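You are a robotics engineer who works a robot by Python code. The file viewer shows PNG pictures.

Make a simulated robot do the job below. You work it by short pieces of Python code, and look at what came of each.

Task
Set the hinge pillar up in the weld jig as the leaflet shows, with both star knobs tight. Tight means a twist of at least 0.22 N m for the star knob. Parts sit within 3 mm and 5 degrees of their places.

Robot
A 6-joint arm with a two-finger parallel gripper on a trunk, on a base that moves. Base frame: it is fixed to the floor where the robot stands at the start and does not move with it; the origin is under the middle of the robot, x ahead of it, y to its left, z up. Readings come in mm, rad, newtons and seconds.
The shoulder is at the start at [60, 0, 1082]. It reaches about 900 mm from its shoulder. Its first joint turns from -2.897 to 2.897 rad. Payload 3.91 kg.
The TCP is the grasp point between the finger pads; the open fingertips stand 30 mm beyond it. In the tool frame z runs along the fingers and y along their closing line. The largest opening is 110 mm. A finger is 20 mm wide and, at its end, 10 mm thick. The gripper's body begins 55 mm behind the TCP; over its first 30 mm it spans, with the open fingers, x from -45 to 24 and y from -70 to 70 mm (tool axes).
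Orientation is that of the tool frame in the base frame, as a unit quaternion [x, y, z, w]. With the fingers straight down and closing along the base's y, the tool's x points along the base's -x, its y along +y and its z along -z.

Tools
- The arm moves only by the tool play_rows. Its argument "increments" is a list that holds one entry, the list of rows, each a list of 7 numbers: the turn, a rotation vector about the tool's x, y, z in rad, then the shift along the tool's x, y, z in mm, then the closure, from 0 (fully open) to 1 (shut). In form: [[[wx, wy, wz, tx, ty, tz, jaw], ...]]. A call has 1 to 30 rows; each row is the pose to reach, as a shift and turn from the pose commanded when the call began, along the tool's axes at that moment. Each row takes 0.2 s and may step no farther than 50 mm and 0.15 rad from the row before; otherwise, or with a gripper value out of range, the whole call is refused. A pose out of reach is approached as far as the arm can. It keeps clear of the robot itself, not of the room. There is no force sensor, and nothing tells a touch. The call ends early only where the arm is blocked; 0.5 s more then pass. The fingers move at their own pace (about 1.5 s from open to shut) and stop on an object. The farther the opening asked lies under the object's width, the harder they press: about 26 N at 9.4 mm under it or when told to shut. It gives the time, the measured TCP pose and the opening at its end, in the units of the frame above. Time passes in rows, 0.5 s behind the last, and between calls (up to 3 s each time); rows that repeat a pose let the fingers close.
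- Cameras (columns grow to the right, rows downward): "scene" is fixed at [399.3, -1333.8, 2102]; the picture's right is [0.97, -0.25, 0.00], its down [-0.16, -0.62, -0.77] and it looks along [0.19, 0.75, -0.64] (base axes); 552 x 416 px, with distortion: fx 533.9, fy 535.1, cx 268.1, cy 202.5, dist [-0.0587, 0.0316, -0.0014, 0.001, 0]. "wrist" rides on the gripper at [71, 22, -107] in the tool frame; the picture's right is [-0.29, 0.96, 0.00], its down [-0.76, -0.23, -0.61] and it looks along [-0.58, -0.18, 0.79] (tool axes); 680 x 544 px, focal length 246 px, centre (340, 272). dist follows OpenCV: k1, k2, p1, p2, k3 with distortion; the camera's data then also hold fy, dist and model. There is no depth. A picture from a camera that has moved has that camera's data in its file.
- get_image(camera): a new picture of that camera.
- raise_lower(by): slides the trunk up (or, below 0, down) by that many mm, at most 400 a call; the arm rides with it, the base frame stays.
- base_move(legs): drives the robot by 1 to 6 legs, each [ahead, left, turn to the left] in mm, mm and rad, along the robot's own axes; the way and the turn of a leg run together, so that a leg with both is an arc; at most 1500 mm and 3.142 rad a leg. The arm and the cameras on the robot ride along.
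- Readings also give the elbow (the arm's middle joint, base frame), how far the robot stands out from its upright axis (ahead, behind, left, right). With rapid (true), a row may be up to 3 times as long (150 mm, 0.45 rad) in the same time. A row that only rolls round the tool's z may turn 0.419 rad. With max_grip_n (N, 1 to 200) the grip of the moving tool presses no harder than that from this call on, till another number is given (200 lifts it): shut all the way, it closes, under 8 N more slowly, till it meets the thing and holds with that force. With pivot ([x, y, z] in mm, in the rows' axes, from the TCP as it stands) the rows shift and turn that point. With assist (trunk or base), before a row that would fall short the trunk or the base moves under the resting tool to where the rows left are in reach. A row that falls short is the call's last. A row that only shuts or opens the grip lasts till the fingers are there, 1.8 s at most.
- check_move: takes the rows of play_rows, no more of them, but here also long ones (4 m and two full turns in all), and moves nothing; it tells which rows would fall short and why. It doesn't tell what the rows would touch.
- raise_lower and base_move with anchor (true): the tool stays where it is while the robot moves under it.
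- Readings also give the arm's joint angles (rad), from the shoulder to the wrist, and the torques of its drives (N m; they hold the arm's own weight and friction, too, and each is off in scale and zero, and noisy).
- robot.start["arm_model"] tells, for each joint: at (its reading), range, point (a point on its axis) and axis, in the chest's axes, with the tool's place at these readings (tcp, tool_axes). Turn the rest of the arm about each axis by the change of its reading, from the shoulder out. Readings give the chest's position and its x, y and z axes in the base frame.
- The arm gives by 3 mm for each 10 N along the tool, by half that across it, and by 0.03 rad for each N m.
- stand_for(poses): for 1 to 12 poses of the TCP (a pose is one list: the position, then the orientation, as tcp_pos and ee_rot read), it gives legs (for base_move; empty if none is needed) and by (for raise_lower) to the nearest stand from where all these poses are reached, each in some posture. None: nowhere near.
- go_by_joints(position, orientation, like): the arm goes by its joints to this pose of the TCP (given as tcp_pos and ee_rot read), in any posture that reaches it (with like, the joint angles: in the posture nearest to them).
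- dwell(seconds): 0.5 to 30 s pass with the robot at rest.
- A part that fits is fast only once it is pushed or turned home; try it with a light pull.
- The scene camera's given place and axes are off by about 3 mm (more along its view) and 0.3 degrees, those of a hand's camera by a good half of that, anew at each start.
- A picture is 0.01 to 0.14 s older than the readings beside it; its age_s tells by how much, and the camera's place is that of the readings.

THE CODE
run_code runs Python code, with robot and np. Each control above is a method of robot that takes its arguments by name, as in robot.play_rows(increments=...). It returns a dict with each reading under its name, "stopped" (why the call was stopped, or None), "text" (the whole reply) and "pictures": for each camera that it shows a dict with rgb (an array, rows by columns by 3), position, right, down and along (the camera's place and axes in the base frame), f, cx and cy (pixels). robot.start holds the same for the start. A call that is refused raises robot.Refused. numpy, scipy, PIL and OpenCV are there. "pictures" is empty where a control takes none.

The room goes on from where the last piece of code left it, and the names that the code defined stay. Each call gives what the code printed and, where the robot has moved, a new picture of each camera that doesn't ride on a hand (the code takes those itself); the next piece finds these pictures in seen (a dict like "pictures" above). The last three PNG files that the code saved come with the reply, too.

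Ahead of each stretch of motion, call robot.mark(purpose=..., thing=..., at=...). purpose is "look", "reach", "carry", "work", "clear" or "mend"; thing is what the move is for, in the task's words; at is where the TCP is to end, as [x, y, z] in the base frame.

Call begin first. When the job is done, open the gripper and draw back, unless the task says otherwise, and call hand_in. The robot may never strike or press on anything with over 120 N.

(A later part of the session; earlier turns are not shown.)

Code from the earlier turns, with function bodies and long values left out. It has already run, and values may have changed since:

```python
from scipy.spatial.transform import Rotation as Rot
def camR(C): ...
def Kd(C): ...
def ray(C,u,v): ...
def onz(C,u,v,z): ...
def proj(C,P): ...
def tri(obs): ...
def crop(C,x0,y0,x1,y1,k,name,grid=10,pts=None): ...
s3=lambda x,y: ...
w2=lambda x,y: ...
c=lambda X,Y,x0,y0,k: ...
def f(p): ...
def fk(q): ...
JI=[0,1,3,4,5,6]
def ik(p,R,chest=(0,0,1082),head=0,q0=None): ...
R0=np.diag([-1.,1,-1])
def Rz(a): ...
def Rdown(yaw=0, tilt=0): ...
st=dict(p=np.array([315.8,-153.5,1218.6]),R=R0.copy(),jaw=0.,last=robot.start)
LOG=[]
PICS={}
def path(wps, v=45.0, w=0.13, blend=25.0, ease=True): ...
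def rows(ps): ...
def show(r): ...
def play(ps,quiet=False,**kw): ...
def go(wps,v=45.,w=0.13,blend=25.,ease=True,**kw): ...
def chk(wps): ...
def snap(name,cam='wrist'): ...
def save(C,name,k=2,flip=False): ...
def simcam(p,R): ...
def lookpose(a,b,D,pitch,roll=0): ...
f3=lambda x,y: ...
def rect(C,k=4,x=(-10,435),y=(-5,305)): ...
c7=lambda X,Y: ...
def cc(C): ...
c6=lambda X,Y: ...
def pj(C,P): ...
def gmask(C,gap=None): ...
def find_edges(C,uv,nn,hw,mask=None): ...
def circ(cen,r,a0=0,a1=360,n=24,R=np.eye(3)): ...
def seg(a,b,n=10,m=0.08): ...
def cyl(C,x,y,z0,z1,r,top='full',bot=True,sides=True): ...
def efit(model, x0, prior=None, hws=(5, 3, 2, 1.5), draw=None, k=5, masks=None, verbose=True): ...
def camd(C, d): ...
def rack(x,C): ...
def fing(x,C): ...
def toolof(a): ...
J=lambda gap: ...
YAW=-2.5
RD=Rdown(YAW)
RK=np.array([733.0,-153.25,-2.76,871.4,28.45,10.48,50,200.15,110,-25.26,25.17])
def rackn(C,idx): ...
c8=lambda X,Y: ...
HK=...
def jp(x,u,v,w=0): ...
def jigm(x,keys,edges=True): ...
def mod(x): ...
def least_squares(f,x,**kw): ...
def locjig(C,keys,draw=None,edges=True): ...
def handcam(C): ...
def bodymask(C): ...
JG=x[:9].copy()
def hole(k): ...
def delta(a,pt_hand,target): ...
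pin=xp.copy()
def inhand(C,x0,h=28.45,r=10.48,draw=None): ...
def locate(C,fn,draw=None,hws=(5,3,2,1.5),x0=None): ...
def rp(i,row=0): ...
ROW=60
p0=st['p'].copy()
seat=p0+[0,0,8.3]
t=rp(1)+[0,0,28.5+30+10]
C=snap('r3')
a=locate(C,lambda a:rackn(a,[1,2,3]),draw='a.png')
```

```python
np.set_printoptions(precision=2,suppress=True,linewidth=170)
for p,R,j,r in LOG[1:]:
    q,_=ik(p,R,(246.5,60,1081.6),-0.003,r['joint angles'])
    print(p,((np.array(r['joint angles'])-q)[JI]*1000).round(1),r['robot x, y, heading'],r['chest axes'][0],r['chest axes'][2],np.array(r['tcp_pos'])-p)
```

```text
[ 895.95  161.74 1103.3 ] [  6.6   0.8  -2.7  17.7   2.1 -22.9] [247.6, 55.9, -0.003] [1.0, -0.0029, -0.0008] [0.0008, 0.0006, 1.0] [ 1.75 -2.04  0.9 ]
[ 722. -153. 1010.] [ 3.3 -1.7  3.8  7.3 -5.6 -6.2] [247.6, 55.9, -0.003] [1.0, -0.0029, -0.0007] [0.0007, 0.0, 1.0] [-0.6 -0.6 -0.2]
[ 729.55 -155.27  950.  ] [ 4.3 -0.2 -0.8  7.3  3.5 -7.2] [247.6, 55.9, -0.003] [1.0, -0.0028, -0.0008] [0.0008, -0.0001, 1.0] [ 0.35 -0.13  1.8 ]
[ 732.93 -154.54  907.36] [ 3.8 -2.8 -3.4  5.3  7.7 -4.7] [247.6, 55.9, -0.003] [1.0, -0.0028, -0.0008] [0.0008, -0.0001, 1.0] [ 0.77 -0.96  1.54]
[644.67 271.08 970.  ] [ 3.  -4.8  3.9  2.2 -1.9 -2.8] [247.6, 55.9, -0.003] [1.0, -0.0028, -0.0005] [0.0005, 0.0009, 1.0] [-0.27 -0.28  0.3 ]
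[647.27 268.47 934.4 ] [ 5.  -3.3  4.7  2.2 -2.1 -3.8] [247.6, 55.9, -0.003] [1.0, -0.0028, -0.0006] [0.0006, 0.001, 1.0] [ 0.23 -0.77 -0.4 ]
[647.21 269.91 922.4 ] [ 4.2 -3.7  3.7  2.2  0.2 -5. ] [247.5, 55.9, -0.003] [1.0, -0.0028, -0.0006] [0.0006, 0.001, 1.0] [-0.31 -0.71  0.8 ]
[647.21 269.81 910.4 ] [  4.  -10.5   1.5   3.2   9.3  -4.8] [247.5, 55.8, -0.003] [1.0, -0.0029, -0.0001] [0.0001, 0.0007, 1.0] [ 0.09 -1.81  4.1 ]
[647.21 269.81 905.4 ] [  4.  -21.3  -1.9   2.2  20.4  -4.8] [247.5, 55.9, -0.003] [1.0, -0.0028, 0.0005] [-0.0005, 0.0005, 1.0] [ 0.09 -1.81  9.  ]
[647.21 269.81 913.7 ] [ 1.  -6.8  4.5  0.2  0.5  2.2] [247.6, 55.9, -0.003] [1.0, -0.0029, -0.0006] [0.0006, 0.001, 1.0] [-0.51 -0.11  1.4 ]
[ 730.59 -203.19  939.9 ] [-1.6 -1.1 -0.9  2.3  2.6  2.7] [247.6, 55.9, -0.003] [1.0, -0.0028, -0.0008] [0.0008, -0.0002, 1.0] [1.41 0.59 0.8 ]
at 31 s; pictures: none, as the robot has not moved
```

```python
GC=np.array([-.3,.86,0])   # centre between the pads, hand frame
def grasp_at(a,foot,zf,gap,R=None,v=14,**kw):
    R=st['R'] if R is None else R
    d=delta(a,GC+[0,0,-zf],foot);g=st['p']+d
    ps=path([(g+[0,0,-d[2]*.6],R,J(gap),v),(g,R,J(gap),v)])
    return play(ps+[(g,R,1.)],**kw)
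grasp_at(a,rp(1),36,33)
C=snap('g2');a=locate(C,lambda a:rackn(a,[2,3]));p,R=toolof(a);f=R0@R.T@(rp(1)-p);print('foot in hand',f)
pin=inhand(C,np.array([f[0],f[1],f[2]-1.0]),28.65,10.55)
g=st['p'].copy();h=hole('f+')
robot.mark(purpose='carry',thing='rest pin',at=(h-pin).tolist())
t=h-pin+[0,1,20]
go([(g+[0,0,30],RD,1,14),(g+[0,0,75],RD,1,30),(t+[0,0,45],RD,1),(t,RD,1,18)],blend=25)
C=snap('j6');a=locjig(C,[k for k in HK if k not in('r+','f+')],draw='a.png');pin=inhand(C,pin,28.65,10.55);print(delta(a,pin,hole('f+')))
```

```text
t 33.1 tcp [730.8, -206.6, 910.0] d [ 1.97 -0.05  2.94] drot [ 0.12  0.11 -0.14] gap 20.9 stopped None
   q [0.56, 0.85, 0.0, 1.386, 0.002, 0.908, -0.518] tau [0.25, -19.23, -0.65, -4.81, -0.14, -0.12, 0.05] chest [247.7, 58.7, 1082.0]
fit [ 0.99  1.7   0.58  0.05 -0.14 -0.1 ] n 104 / 130 med|r| 0.09 out 1
  tool true-cmd [1.21 1.66 0.74]
foot in hand [  0.39   1.69 -36.4 ]
fit [  0.81   0.64 -37.38] n 17 / 28 med|r| 0.14 out 0
t 38.0 tcp [575.6, 272.4, 935.3] d [-1.92 -0.39  0.48] drot [ 0.    0.11 -0.14] gap 21.0 stopped None
   q [-0.668, 0.499, 0.0, 1.939, 0.002, 0.702, 0.709] tau [0.38, -12.6, -0.64, -3.67, 0.03, -0.09, 0.01] chest [246.7, 60.0, 1082.1]
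fit [-1.17 -0.51  0.44 -0.02  0.12 -0.02] n 209 / 278 med|r| 0.20 out 0
  tool true-cmd [-1.39 -0.57  0.31]
fit [  0.99   0.56 -37.38] n 17 / 28 med|r| 0.17 out 0
[  1.26  -0.29 -20.31]
at 38 s; pictures: scene, a.png
```

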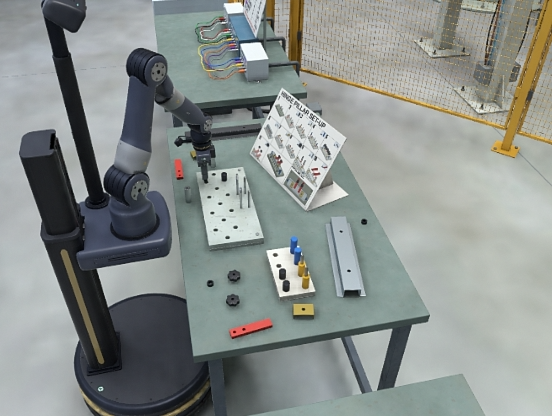

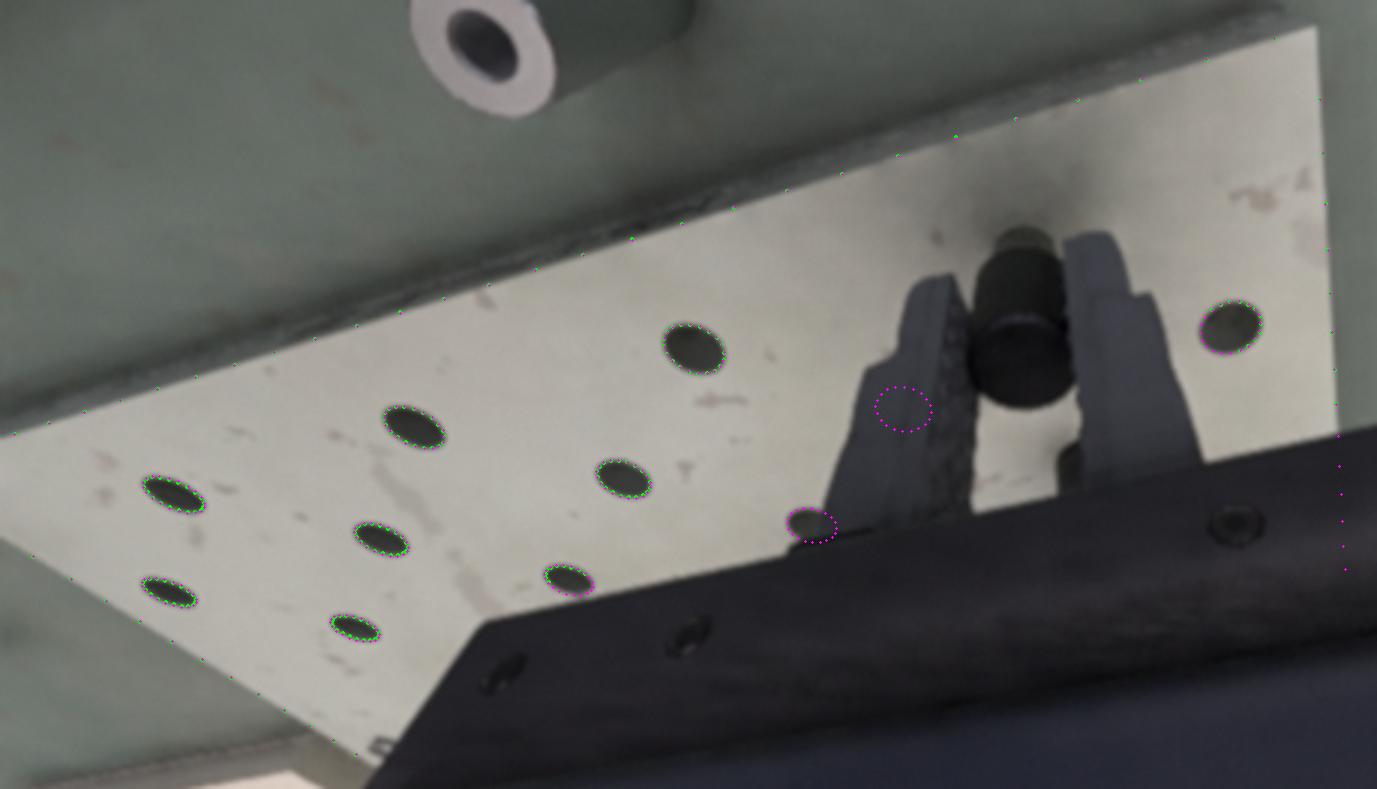

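```python
def insert(d,press=3.0,first=2.5,v=4.5,R=None):
    R=st['R'] if R is None else R
    p0=st['p'].copy();D=-d[2]+press;n=int(np.ceil((D-first)/v))
    zs=[first*.5,first]+list(first+(D-first)*np.arange(1,n+1)/n)
    return play([(p0+[d[0],d[1],-z],R,1.) for z in zs])
FILLED=['r+']
def free(*x): return [k for k in HK if k not in FILLED and k not in x]
insert(delta(a,pin,hole('f+')))
FILLED.append('f+')
C=snap('j7');a=locjig(C,free());p2=inhand(C,pin,28.65,10.55);print(delta(a,p2,hole('f+')))
```

```text
t 39.6 tcp [577.1, 272.2, 914.9] d [-1.68 -0.29  3.39] drot [ 0.    0.23 -0.36] gap 21.0 stopped None
   q [-0.66, 0.557, 0.0, 1.941, 0.007, 0.644, 0.698] tau [1.04, -10.19, -0.67, -3.17, -0.55, -0.76, 0.05] chest [246.2, 60.2, 1082.3]
fit [ 0.09 -1.34  3.96  0.09  0.28 -0.07] n 191 / 278 med|r| 0.16 out 0
  tool true-cmd [-0.45 -1.26  3.58]
fit [  0.88   0.6  -37.36] n 17 / 28 med|r| 0.14 out 0
[-0.73  0.58 -0.29]
at 40 s; pictures: scene
```

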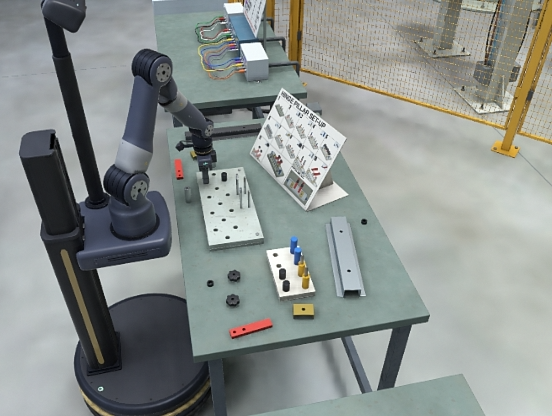

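```python
def release(a,gap,thing,up=55):
    p,_=toolof(a);seat=st['p']+[0,0,max(0,p[2]-st['p'][2]-.6)];R=st['R']
    robot.mark(purpose='clear',thing=thing,at=(seat+[0,0,up]).tolist())
    play([(seat,R,1.),(seat,R,J(gap))],quiet=True);return seat
def j1drift(p,k=0.002):
    r=np.array(p)[:2]-[306.5,60];return np.array([r[1],-r[0],0])*k
def fetch_rest(i,key,rest):
    t=rp(i)+[-1.2,-2.3,28.5+30+10]
    robot.mark(purpose='reach',thing='rest pin',at=(rp(i)+[0,0,36]).tolist())
    s=st['p'].copy()
    go([(s+[0,0,60],RD,J(33),25),(t+[0,0,35],RD),(t,RD,None,18)],blend=25)
    C=snap('r%d'%(i+10));a=locate(C,lambda a:rackn(a,[i]+rest)+[circ(rp(k),7.65) for k in range(i)][:0])
    print('to pin',delta(a,GC+[0,0,-36],rp(i)))
    grasp_at(a,rp(i)-j1drift(rp(i)),36,33)
    C=snap('g%d'%(i+10));a=locate(C,lambda a:rackn(a,rest)+[circ(rp(k),7.65) for k in range(i)]);p,R=toolof(a);f=R0@R.T@(rp(i)-p);print('foot in hand',f)
    assert 19<st['last']['finger_gap']<23
    pin=inhand(C,np.array([f[0],f[1],f[2]-1.0]),28.65,10.55)
    g=st['p'].copy();h=hole(key)
    robot.mark(purpose='carry',thing='rest pin',at=(h-pin).tolist())
    t=h-pin+[0.5,.5,20]
    go([(g+[0,0,30],RD,1,14),(g+[0,0,85],RD,1,30),(t+[0,0,55],RD,1),(t,RD,1,18)],blend=25)
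    C=snap('j_'+key);a=locjig(C,free(key),draw='a.png');pin=inhand(C,pin,28.65,10.55);print('to hole',delta(a,pin,hole(key)))
    return a,pin
release(a,33,'rest pin')
a,pin=fetch_rest(2,'r-',[3])
```

```text
t 45.1 tcp [727.8, -256.2, 940.2] d [ 0.82 -0.77  0.3 ] drot [-0.01 -0.34 -0.25] gap 32.9 stopped None
   q [0.641, 0.848, 0.0, 1.267, 0.003, 1.021, -0.599] tau [-0.27, -20.41, -0.65, -5.02, -0.02, -0.1, 0.06] chest [248.0, 59.4, 1082.2]
fit [ 1.27  0.9  -1.5   0.02 -0.41 -0.12] n 116 / 130 med|r| 0.10 out 0
  tool true-cmd [ 1.98  0.79 -1.01]
to pin [ -0.77   0.62 -31.49]
t 46.8 tcp [729.1, -255.7, 909.5] d [ 2.26 -1.73  1.09] drot [-0.   -0.11 -0.14] gap 20.9 stopped None
   q [0.639, 0.902, 0.0, 1.278, 0.003, 0.958, -0.597] tau [0.11, -20.68, -0.68, -4.93, 0.0, -0.04, 0.02] chest [248.0, 59.4, 1082.2]
fit [ 2.32  2.6  -0.41 -0.44 -0.13 -0.26] n 105 / 138 med|r| 0.12 out 1
  tool true-cmd [ 2.44  1.46 -0.05]
foot in hand [ -1.16  -0.39 -36.96]
fit [ -0.77   0.49 -37.94] n 17 / 28 med|r| 0.18 out 0
t 50.3 tcp [635.3, -0.8, 937.6] d [ 0.46 -0.37  2.23] drot [-0.   -0.23 -0.14] gap 20.9 stopped None
   q [0.176, 0.48, 0.0, 1.965, 0.002, 0.693, -0.134] tau [-0.37, -12.77, -0.68, -3.43, -0.07, -0.11, 0.05] chest [245.5, 60.1, 1081.2]
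fit [ 1.48  0.56  0.57 -0.09 -0.12 -0.07] n 156 / 258 med|r| 0.30 out 4
  tool true-cmd [1.67 0.31 0.75]
fit [ -0.56   0.43 -37.93] n 17 / 28 med|r| 0.21 out 0
to hole [ -2.48  -0.71 -20.76]
at 50 s; pictures: scene, a.png
```

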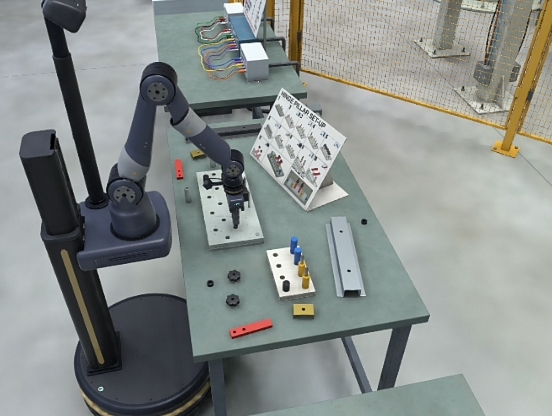

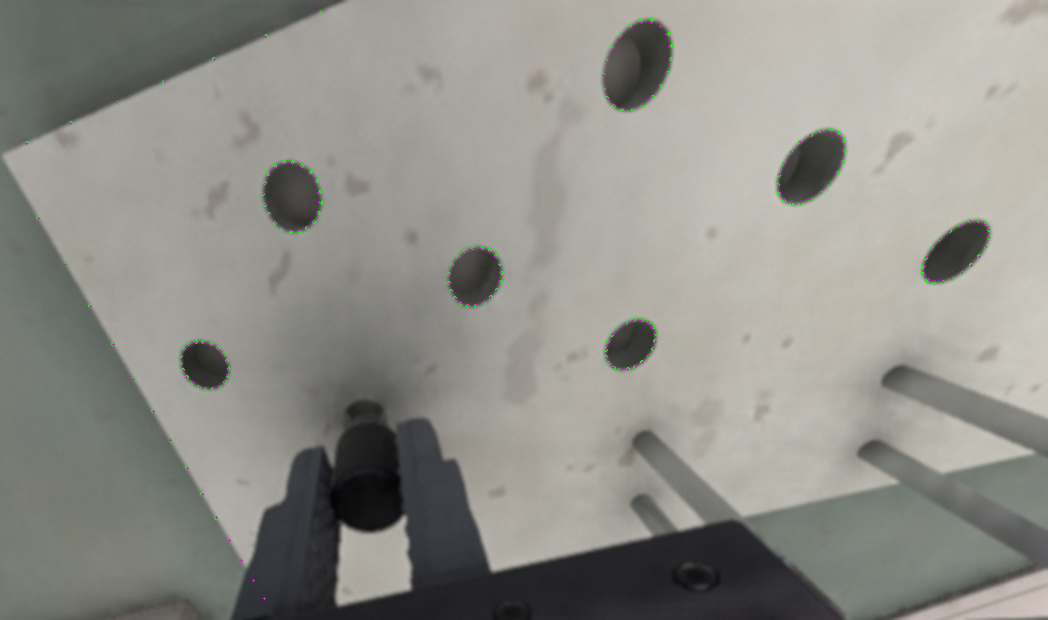

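```python
JG[5]=7.52
a=locjig(PICS['j_r-'],free('r-'))
def seatpin(a,pin,key,fitfn):
    d=delta(a,pin,hole(key));print('move',d)
    insert(d);FILLED.append(key)
    C=snap('s_'+key);a=locjig(C,free());p2=fitfn(C,pin);d=delta(a,p2,hole(key));print('left',d)
    assert abs(d[2])<1.3 and np.hypot(*d[:2])<1.5
    return a
fr=lambda C,pin:inhand(C,pin,28.65,10.55)
a=seatpin(a,pin,'r-',fr)
```

```text
fit [ 2.22  1.06  0.77 -0.19  0.1  -0.12] n 141 / 258 med|r| 0.37 out 21
  tool true-cmd [1.98 0.56 0.73]
move [ -2.64  -0.9  -20.74]
t 52.0 tcp [634.2, -2.5, 926.6] d [ 2.   -1.17 14.97] drot [-0.02 -0.92 -0.25] gap 21.0 stopped None
   q [0.185, 0.51, 0.0, 1.976, 0.003, 0.644, -0.143] tau [0.54, 1.1, -0.61, 5.8, -0.26, 0.94, 0.03] chest [245.7, 60.9, 1081.7]
fit [ 2.13 -0.16 13.23 -0.18 -0.59 -0.03] n 126 / 258 med|r| 0.26 out 10
  tool true-cmd [ 3.21 -0.54 14.04]
fit [ -0.29  -0.47 -37.93] n 11 / 28 med|r| 0.35 out 1
left [ -1.92   2.01 -10.3 ]
Traceback (most recent call last):
  File "code29", line 11, in <module>
    a=seatpin(a,pin,'r-',fr)
  File "code29", line 8, in seatpin
    assert abs(d[2])<1.3 and np.hypot(*d[:2])<1.5
           ^^^^^^^^^^^^^^^^^^^^^^^^^^^^^^^^^^^^^^
AssertionError
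at 52 s; pictures: scene
```

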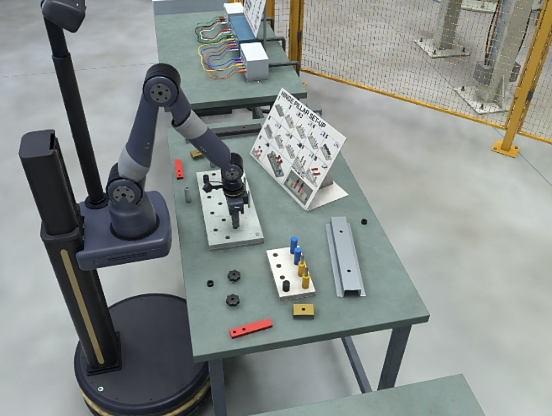

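```python
keysets={'j1':list(HK),'j2':[k for k in HK if k!='r+'],'j6':[k for k in HK if k not in('r+','f+')],'j_r-':[k for k in HK if k not in('r+','f+','r-')]}
names=list(keysets);cs_=[cc(PICS[k]) for k in names]
def mod(x):
    out=[]
    for i,k in enumerate(names):
        a=camd(cs_[i],x[12+6*i:18+6*i]);a['f']=246.1+x[9];a['cx']=340+x[10];a['cy']=272+x[11]
        out.append((a,jigm(x,keysets[k])))
    return out
x0=np.r_[JG[:5],7.75,JG[6:],0,0,0,np.zeros(6),[0,-1.5,.3,0,0,0],[-1.2,-.5,.4,0,.1,0],[1.5,.5,.6,0,0,0]]
x=efit(mod,x0,lambda x:np.r_[x[7]-118,x[12:]/np.tile([1.5,1.5,1,.2,.2,.2],4)*.3,x[9:12]*.1],hws=(3,2,1.5),verbose=True)
print(x[:12]);print(x[12:].reshape(-1,6))
C=PICS['s_r-'];crop(C,280,170,400,280,10,'b.png');crop(PICS['j_r-'],280,170,400,280,10,'a.png')
```

```text
fit [605.17 136.49 877.27  -2.7   33.89   7.72 -64.74 118.   205.01  -0.89   0.16   0.68   0.07   0.28  -0.3   -0.02   0.03   0.    -0.01  -1.18   0.01  -0.01   0.02   0.02
  -0.91  -0.15   0.15  -0.01   0.16  -0.02   0.79   0.89   0.13  -0.1   -0.28  -0.06] n 906 / 1152 med|r| 0.18 out 0
[605.17 136.49 877.27  -2.7   33.89   7.72 -64.74 118.   205.01  -0.89   0.16   0.68]
[[ 0.07  0.28 -0.3  -0.02  0.03  0.  ]
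 [-0.01 -1.18  0.01 -0.01  0.02  0.02]
 [-0.91 -0.15  0.15 -0.01  0.16 -0.02]
 [ 0.79  0.89  0.13 -0.1  -0.28 -0.06]]
at 52 s; pictures: b.png, a.png
```

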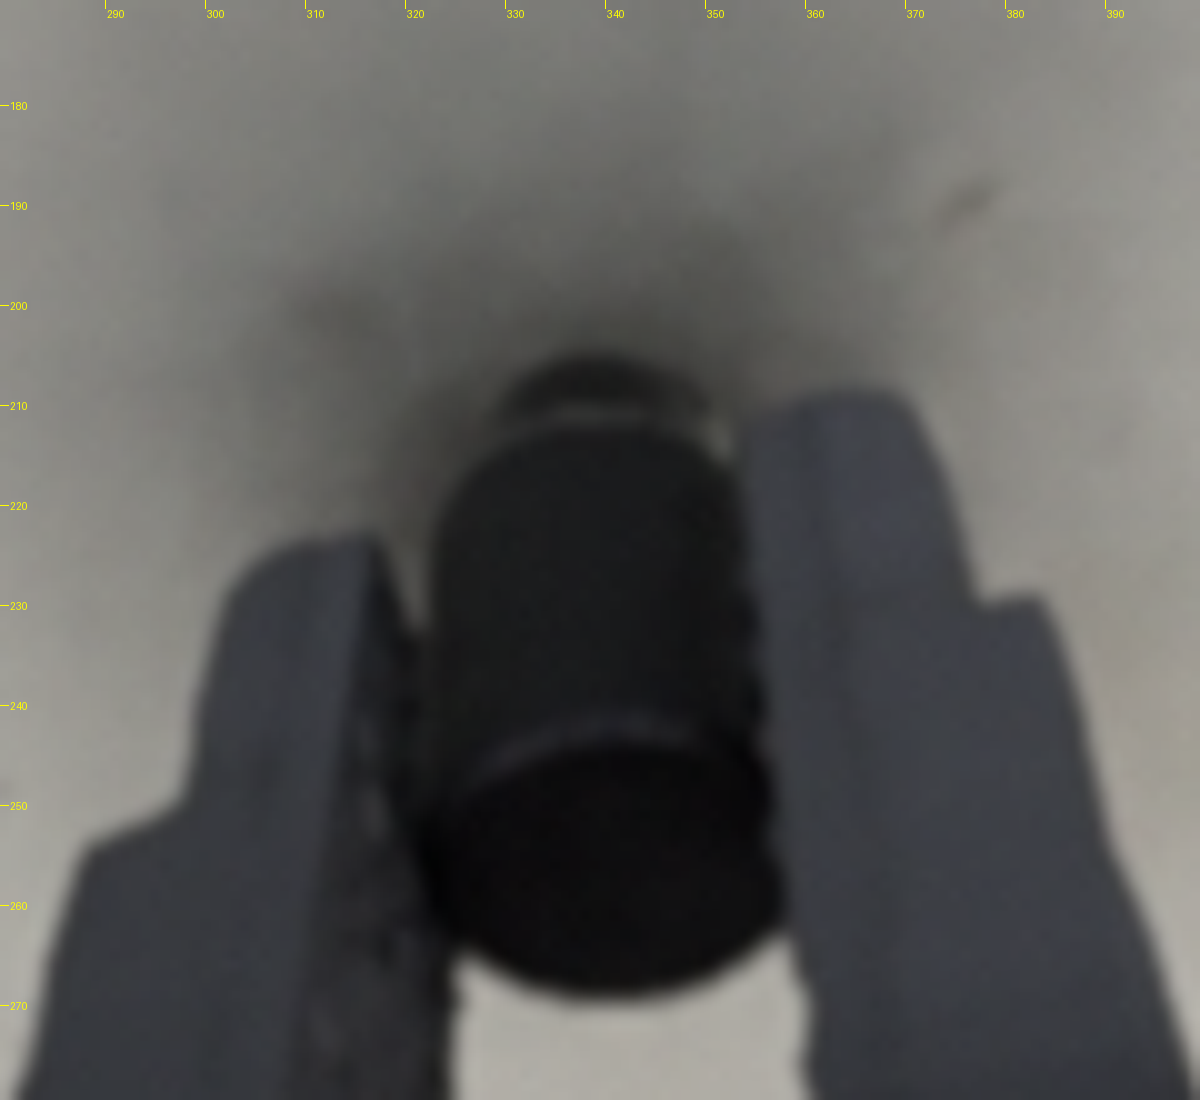

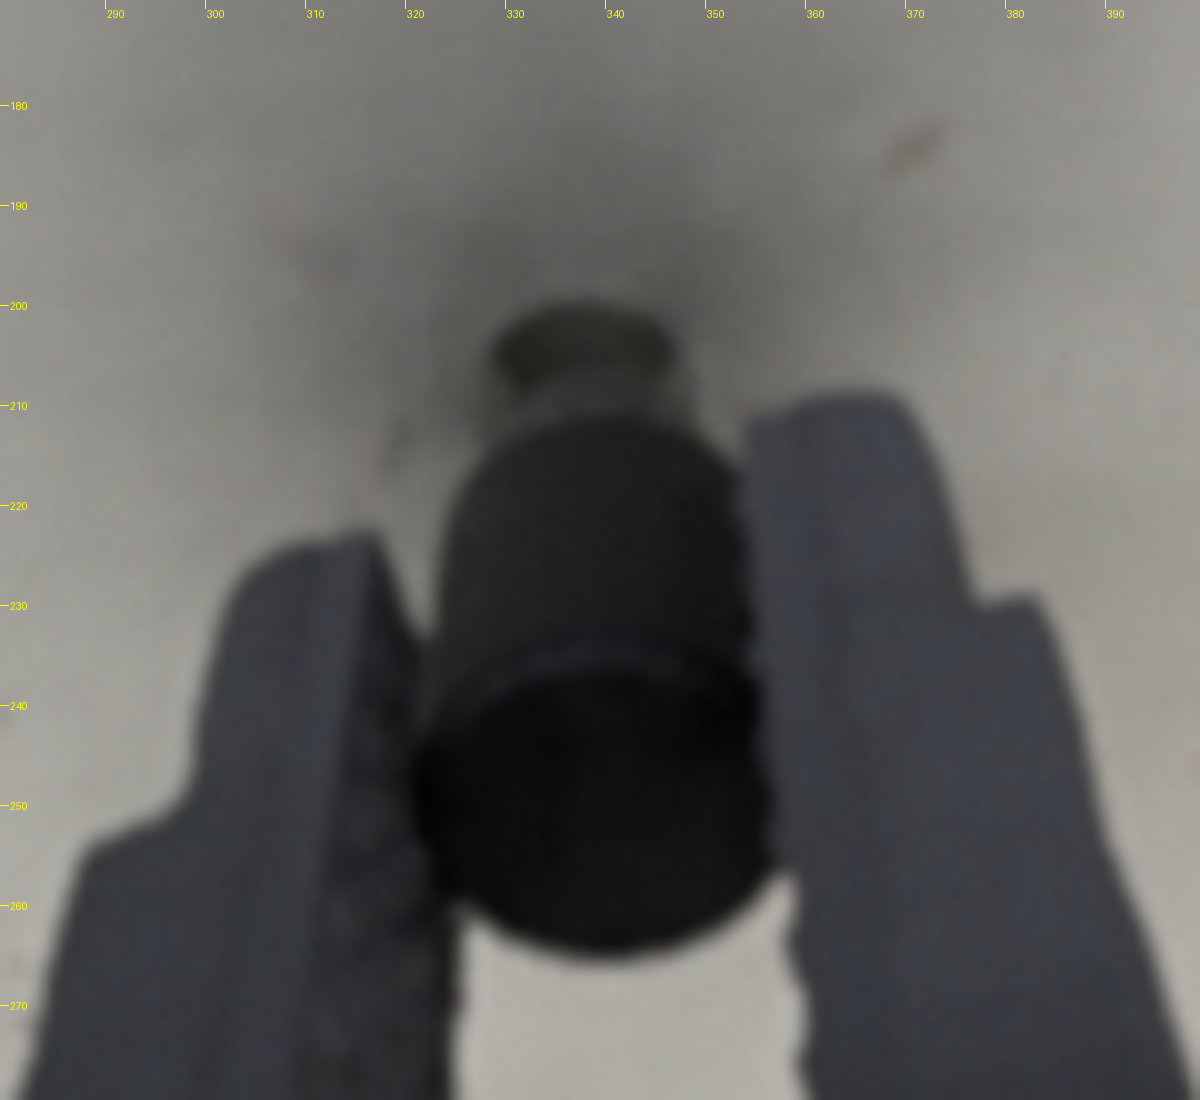

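```python
FILLED.remove('r-')
JG=x[:9].copy();JG[:3]=[605.6,136.3,877.4]
robot.mark(purpose='mend',thing='rest pin',at=(st['p']+[0,0,24]).tolist())
p0=st['p'].copy()
play([(p0+[0,0,z],RD,1) for z in (8,16,24)])
C=snap('m1');crop(C,280,170,400,280,10,'b.png')
def cylR(C,foot,Q,h,r,top='full',bot=True,sides=True,z0=0):
    D=dict(position=Q.T@(C['position']-foot))
    return [(P@Q.T+foot,T@Q.T) for P,T in cyl(D,0,0,z0,h,r,top,bot,sides)]
Ry=lambda a:Rot.from_euler('y',a,degrees=True).as_matrix()
Rx=lambda a:Rot.from_euler('x',a,degrees=True).as_matrix()
H=handcam(C)
xt=efit(lambda x:[(H,cylR(H,x[:3],Ry(x[3]),28.65,10.55,top='full',sides=True))],[-.5,.5,-37,9],lambda x:(x[1]-.5)*2,masks=[bodymask(H)],draw='a.png',k=12,hws=(3,2,1.5))
```

```text
t 53.4 tcp [632.1, -1.2, 935.3] d [-0.1   0.13 -0.33] drot [-0.   -0.23 -0.14] gap 21.0 stopped None
   q [0.185, 0.473, 0.0, 1.976, 0.002, 0.688, -0.141] tau [0.1, -11.82, -0.65, -3.72, -0.02, -0.07, 0.02] chest [246.1, 59.3, 1081.7]
fit [ -2.29   0.36 -36.47  12.91] n 23 / 50 med|r| 0.12 out 0
at 53 s; pictures: scene, b.png, a.png
```

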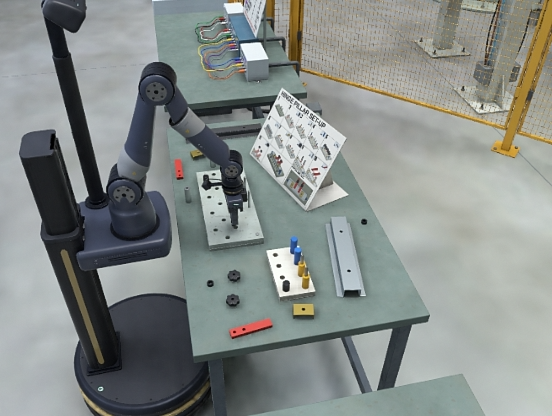

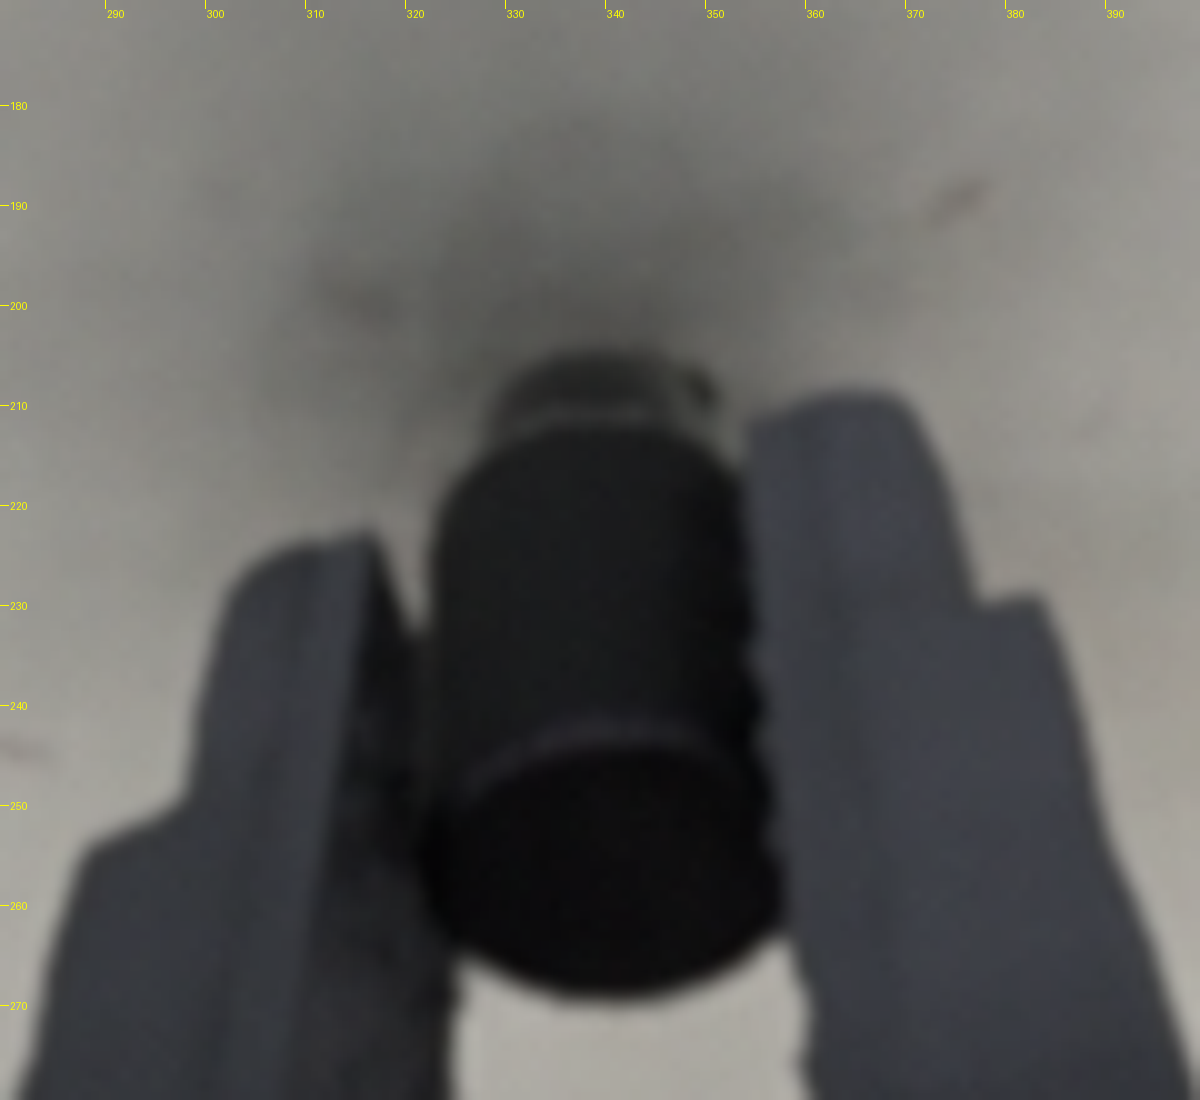

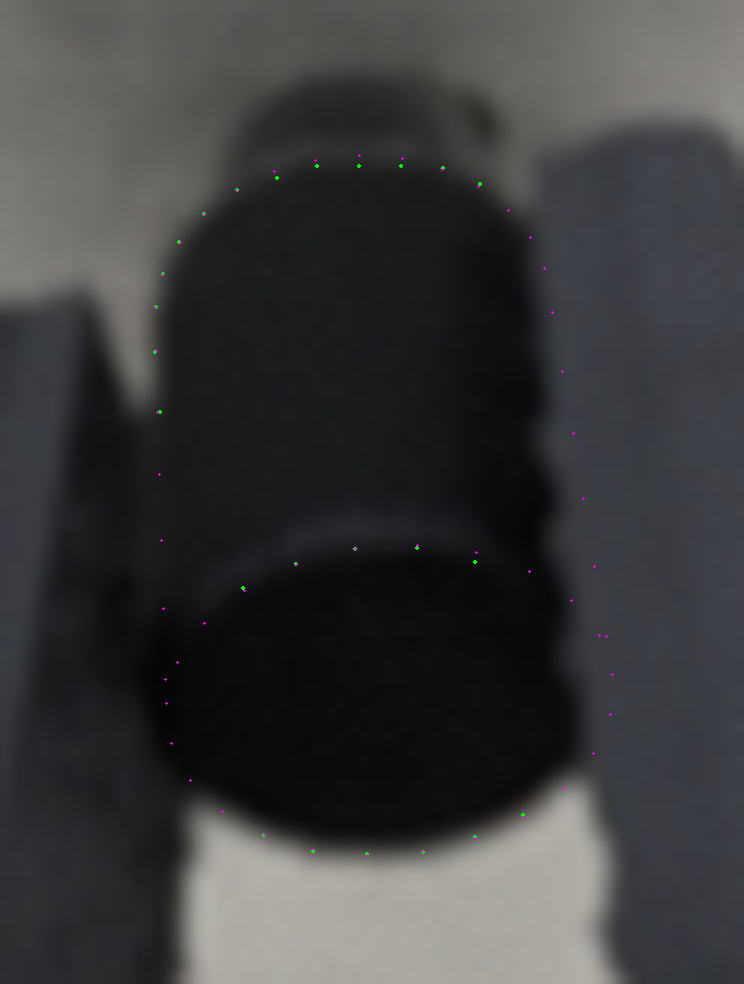

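```python
def locjig(C,keys,draw=None,edges=True,extra=None):
    c0=cc(C);x0=np.zeros(7);dz=C['rd']['tcp_pos'][2]-C['cmd'][0][2]
    if abs(dz)>2:x0[2]=dz
    def mod(x):
        a=camd(c0,x[:6]);G=JG.copy();G[5]+=x[6];return [(a,jigm(G,keys,edges)+(extra(a) if extra else []))]
    x=efit(mod,x0,lambda x:(x-x0)/np.array([3,3,3,.3,.3,.3,.3])*.3,draw=draw)
    a=camd(c0,x[:6]);C['true']=a;p,R=toolof(a);print('  tool true-cmd',p-C['cmd'][0]);return a
for k in ('j_r-','s_r-','m1'): a=locjig(PICS[k],free('r-'))
def pinm(H,foot,Q,prm):
    ri,ls,rs=prm
    return cylR(H,foot,Q,28.65,10.55,top='far')+cylR(H,foot,Q,28.65,ri,top='near',bot=False,sides=False)+cylR(H,foot,Q,0,rs,top=None,sides=False,z0=-ls)
H0=handcam(PICS['j1'])
xc=efit(lambda x:[(H0,pinm(H0,x[:3],np.eye(3),x[3:]))],[-.65,.7,-36.9,9.6,12.3,7.4],lambda x:(x[2]+36.9)*5,masks=[bodymask(H0)],draw='b.png',k=10,hws=(2,1.5))
xt=efit(lambda x:[(H,pinm(H,x[:3],Ry(x[3]),xc[3:]))],[-2,.45,-36.5,11],lambda x:np.r_[(x[1]-.5)*2],masks=[bodymask(H)],draw='a.png',k=10,hws=(2,1.5))
```

```text
fit [ 0.44  0.79  0.38 -0.09 -0.34 -0.05  0.15] n 157 / 258 med|r| 0.10 out 0
  tool true-cmd [1.06 0.56 0.84]
fit [ 1.2  -0.39 12.84 -0.1  -0.81 -0.1   0.16] n 156 / 258 med|r| 0.11 out 0
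  tool true-cmd [ 2.67 -0.7  13.89]
fit [-1.11 -0.13 -0.01 -0.1  -0.33 -0.06  0.14] n 158 / 258 med|r| 0.10 out 0
  tool true-cmd [-0.52 -0.4   0.44]
fit [ -0.62   0.72 -36.9    8.8   12.59   7.42] n 34 / 68 med|r| 0.11 out 1
fit [ -2.77   0.69 -34.5    8.99] n 34 / 68 med|r| 0.17 out 1
at 53 s; pictures: b.png, a.png
```

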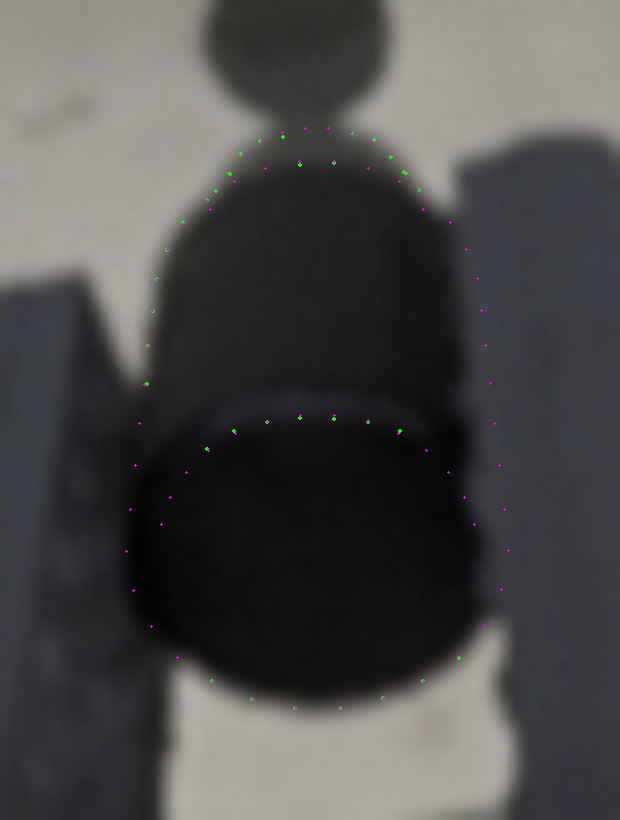

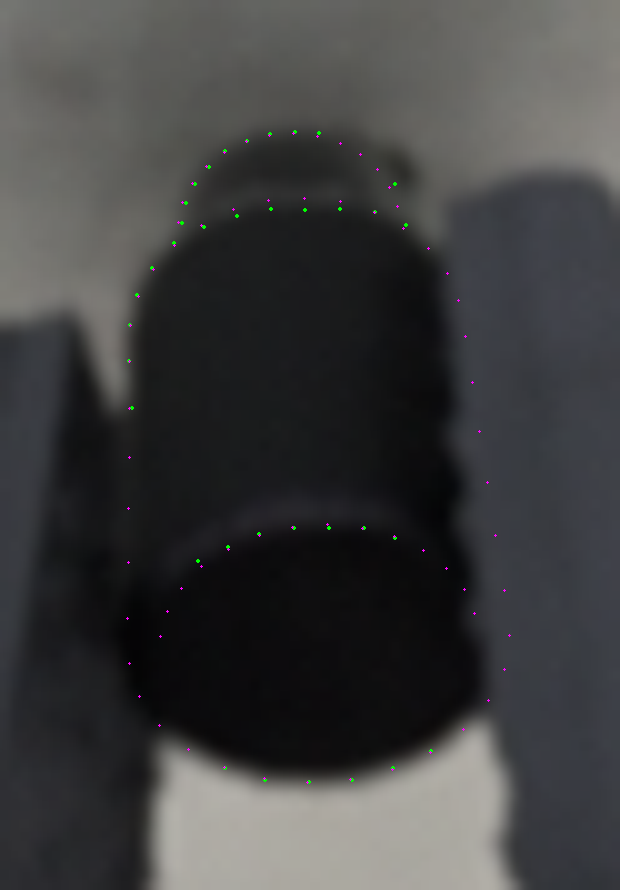

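```python
a=PICS['m1']['true'];pin=xt[:3].copy();TL=9.6
Rt=Rdown(YAW,TL)
def retarget(a,pt,target,Rn):
    # new commanded position so that hand point pt lies at target with commanded orientation Rn
    p,R=toolof(a);E=R@st['R'].T
    return np.array(target)-E@Rn@R0.T@pt-(p-st['p'])
t=retarget(a,pin,hole('r-')+[0,0,17.5],Rt);print(t-st['p'])
p0=st['p'].copy()
play([((p0+t)/2+[0,0,2],Rdown(YAW,TL*.4),1),(t+[0,0,2],Rdown(YAW,TL*.85),1),(t+[0,0,1],Rt,1),(t,Rt,1)])
C=snap('m2');a=locjig(C,free('r-'),draw='a.png');print(delta(a,pin,hole('r-')));crop(C,280,170,400,280,10,'b.png',pts=pj(a,circ(hole('r-'),7.8)[0]))
```

```text
[-1.85  1.09 -6.71]
t 54.7 tcp [631.2, -1.8, 929.6] d [ 0.85 -1.56  0.68] drot [-0.23  0.31 -0.17] gap 21.0 stopped None
   q [0.199, 0.442, 0.0, 2.087, 0.051, 0.45, -0.199] tau [-0.37, -11.94, -0.61, -3.73, -0.09, -0.2, 0.06] chest [246.1, 59.3, 1081.7]
fit [ 0.25 -0.96  0.03 -0.26  0.11 -0.07  0.15] n 149 / 258 med|r| 0.15 out 0
  tool true-cmd [ 0.04 -1.49 -0.03]
[ -0.28   1.19 -17.01]
at 55 s; pictures: scene, a.png, b.png
```

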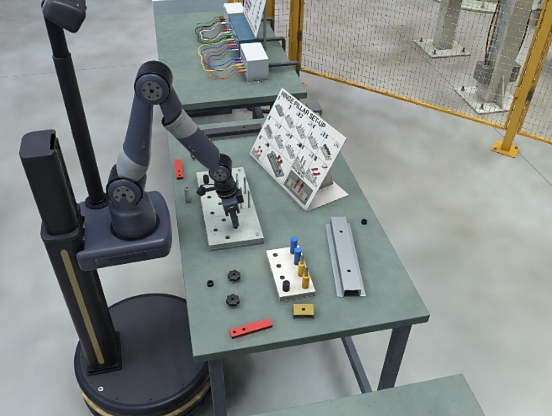

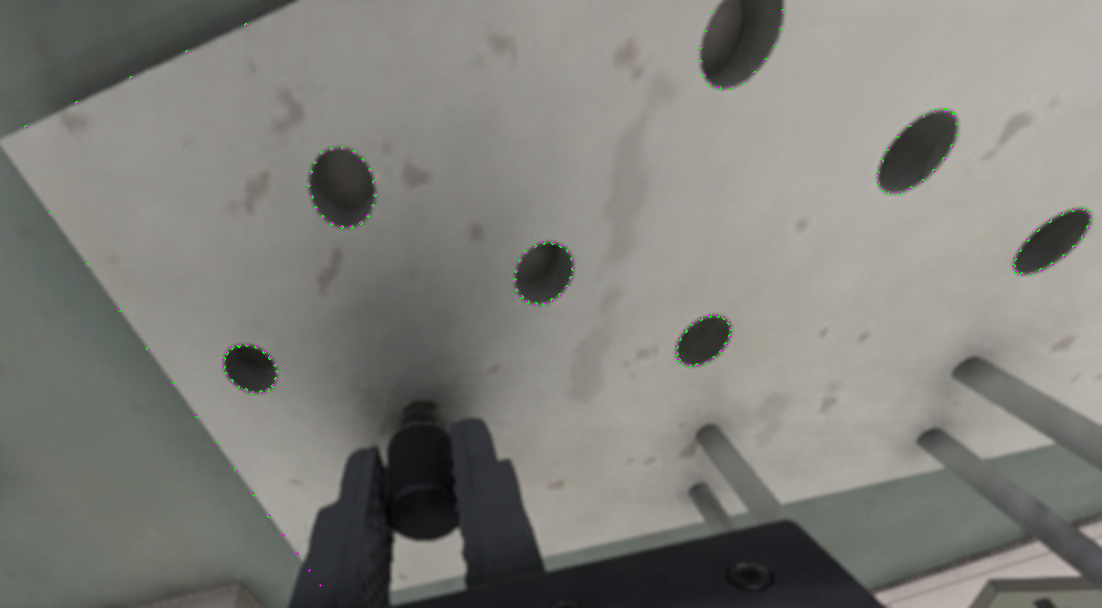

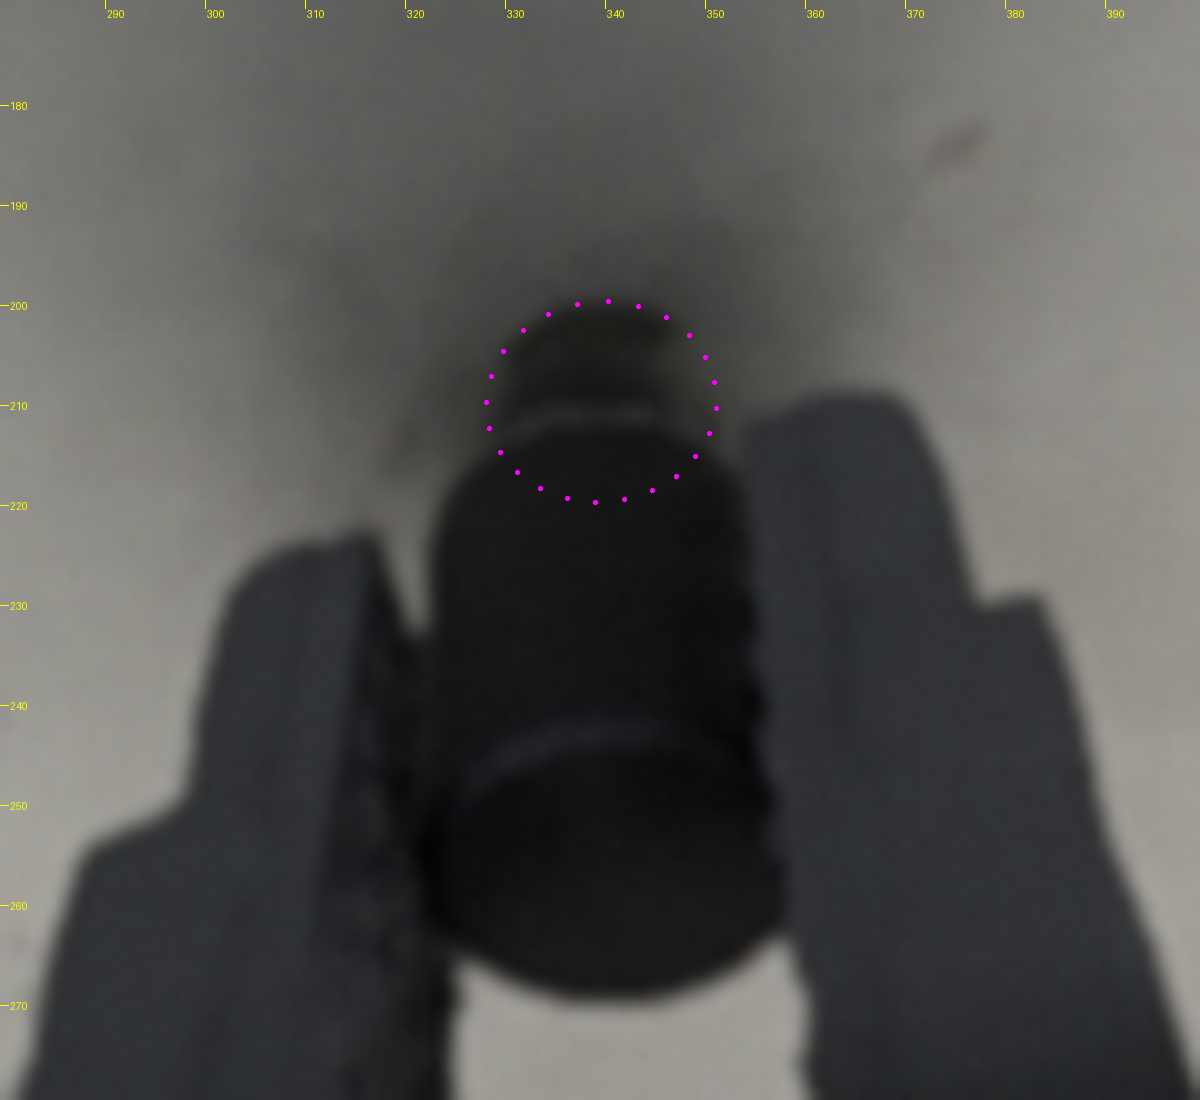

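```python
d=delta(a,pin,hole('r-'));p0=st['p'].copy()
play([(p0+[d[0],d[1],-z],Rt,1) for z in (1,3,6,9)])
C=snap('m3');a=locjig(C,free('r-'));print(delta(a,pin,hole('r-')));crop(C,280,170,400,280,10,'b.png',pts=pj(a,circ(hole('r-'),7.8)[0]))
```

```text
t 56.0 tcp [630.9, -0.6, 920.3] d [ 0.83 -1.55  0.38] drot [0.07 0.07 0.32] gap 21.0 stopped None
   q [0.199, 0.466, 0.0, 2.096, 0.07, 0.417, -0.225] tau [-0.06, -10.94, -0.68, -2.57, 0.21, -0.12, 0.0] chest [246.1, 59.1, 1081.7]
fit [ 0.17 -2.    1.09 -0.05 -0.06  0.39  0.16] n 144 / 258 med|r| 0.14 out 0
  tool true-cmd [ 0.44 -1.5   1.21]
[-0.51 -0.14 -9.25]
at 56 s; pictures: scene, b.png
```

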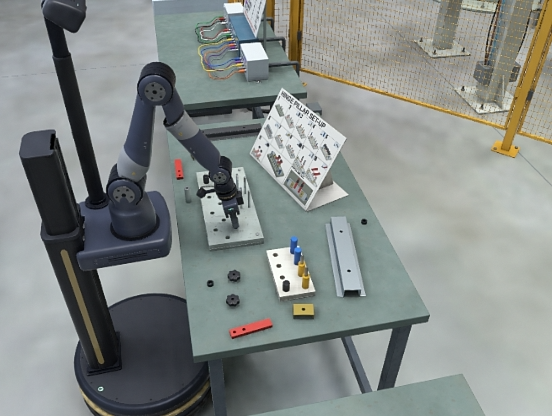

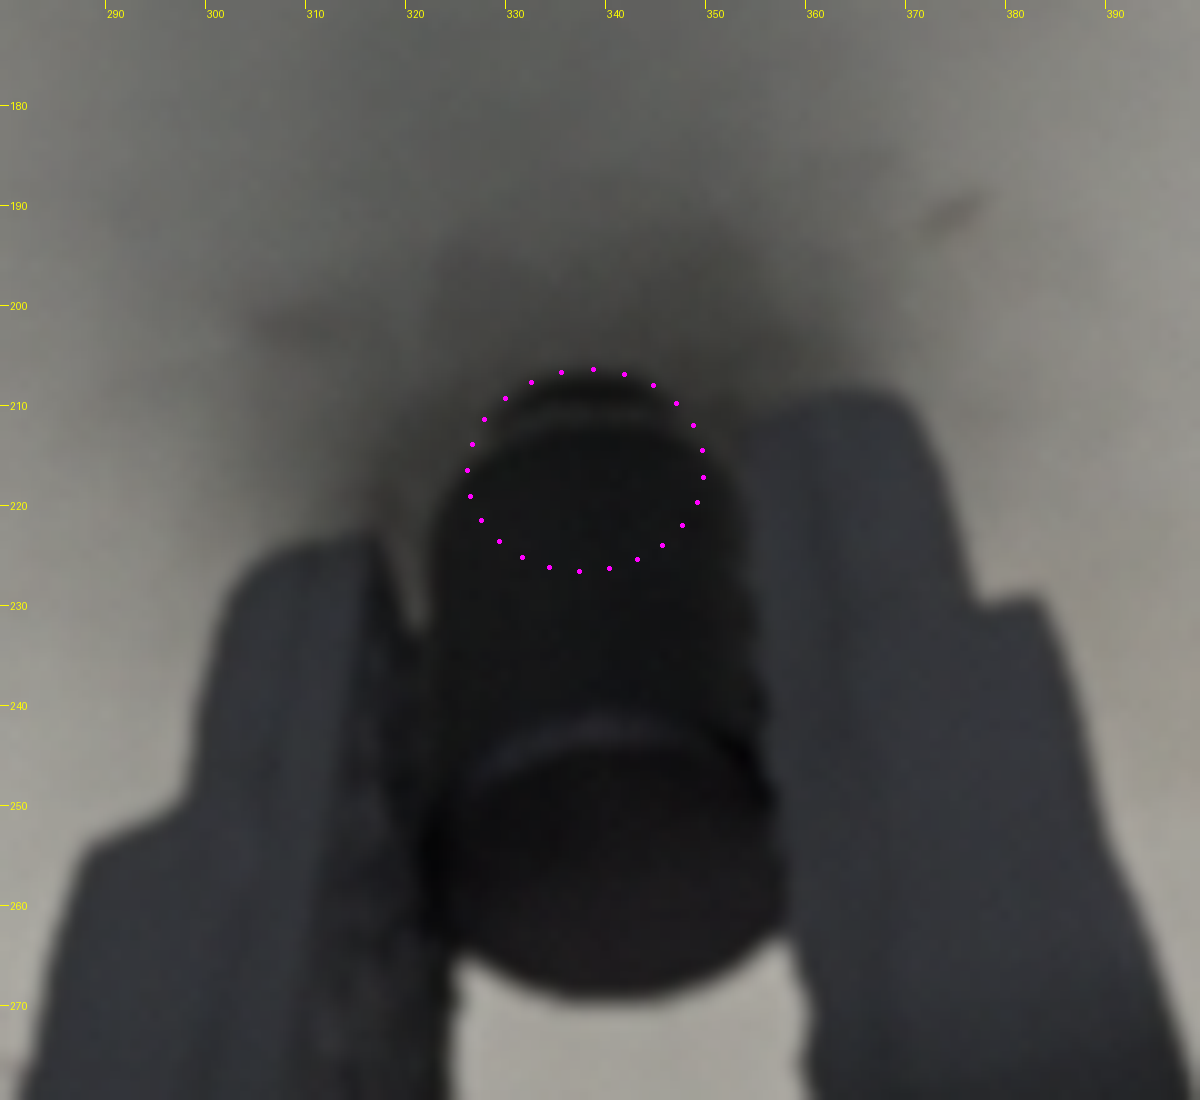

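```python
p0=st['p'].copy()
play([(p0+[-.3,0,-z],Rt,1) for z in (2.5,5)])
C=snap('m4');a=locjig(C,free('r-'));print(delta(a,pin,hole('r-')));H=handcam(C)
xt=efit(lambda x:[(H,pinm(H,x[:3],Ry(x[3]),xc[3:])[:-1])],xt,lambda x:np.r_[(x[1]-.6)*2,(x[2]+34.5)*.5],masks=[bodymask(H)],draw='a.png',k=10,hws=(2,1.5))
```

```text
t 56.6 tcp [631.0, -0.8, 916.3] d [ 1.23 -1.75  1.38] drot [-0.05 -0.04  0.31] gap 21.0 stopped None
   q [0.199, 0.48, 0.0, 2.1, 0.073, 0.396, -0.229] tau [-0.21, -10.69, -0.58, -2.37, 0.22, 0.29, 0.0] chest [246.2, 59.2, 1081.7]
fit [-0.15 -2.05  1.33 -0.02 -0.22  0.36  0.17] n 142 / 258 med|r| 0.15 out 0
  tool true-cmd [ 0.37 -1.54  1.67]
[-0.23 -0.12 -4.73]
fit [ -2.93   0.61 -34.25   9.02] n 23 / 54 med|r| 0.07 out 0
at 57 s; pictures: scene, a.png
```

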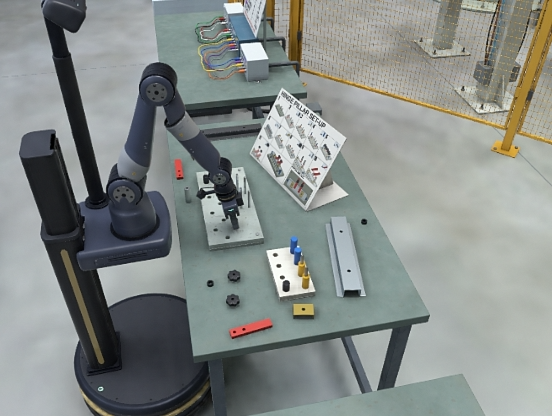

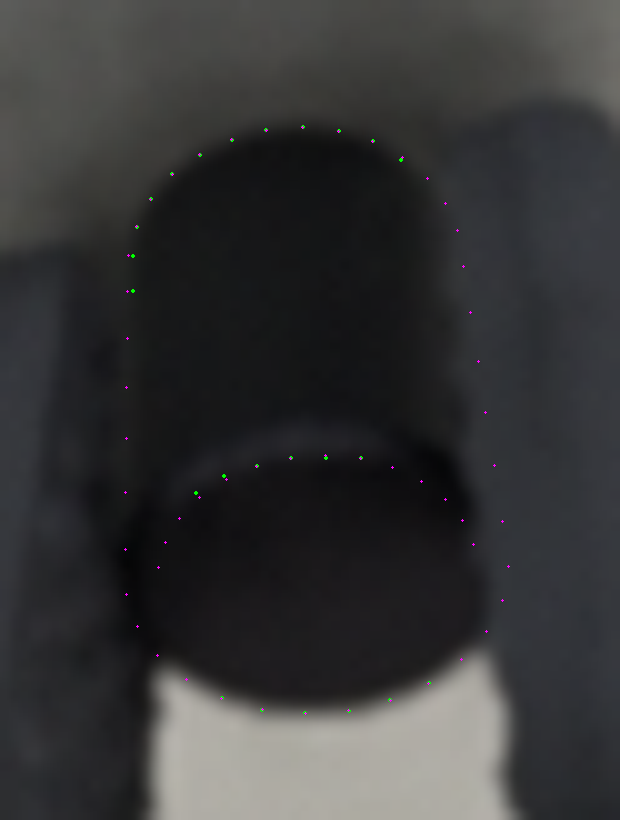

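```python
p0=st['p'].copy()
play([(p0+[0,0,-z],Rt,1) for z in (3,5.5,7.5)])
C=snap('m5');a=locjig(C,free('r-'));print(delta(a,pin,hole('r-')));H=handcam(C)
xt=efit(lambda x:[(H,pinm(H,x[:3],Ry(x[3]),xc[3:])[:-1])],xt,lambda x:np.r_[(x[1]-.6)*2,(x[2]+34.5)*.5],masks=[bodymask(H)],hws=(2,1.5))
```

```text
t 57.4 tcp [631.2, -0.6, 912.2] d [ 1.43 -1.55  4.78] drot [-0.04  0.19  0.31] gap 21.0 stopped None
   q [0.195, 0.497, 0.0, 2.096, 0.07, 0.386, -0.222] tau [-1.25, -7.21, -0.64, -1.29, 0.18, 0.0, 0.08] chest [246.3, 59.8, 1083.4]
fit [ 0.64 -1.85  4.2  -0.08  0.04  0.35  0.17] n 138 / 258 med|r| 0.13 out 0
  tool true-cmd [ 0.74 -1.45  4.17]
[-0.44 -0.17  0.29]
fit [ -2.98   0.64 -34.19   9.08] n 23 / 54 med|r| 0.09 out 0
at 57 s; pictures: scene
```

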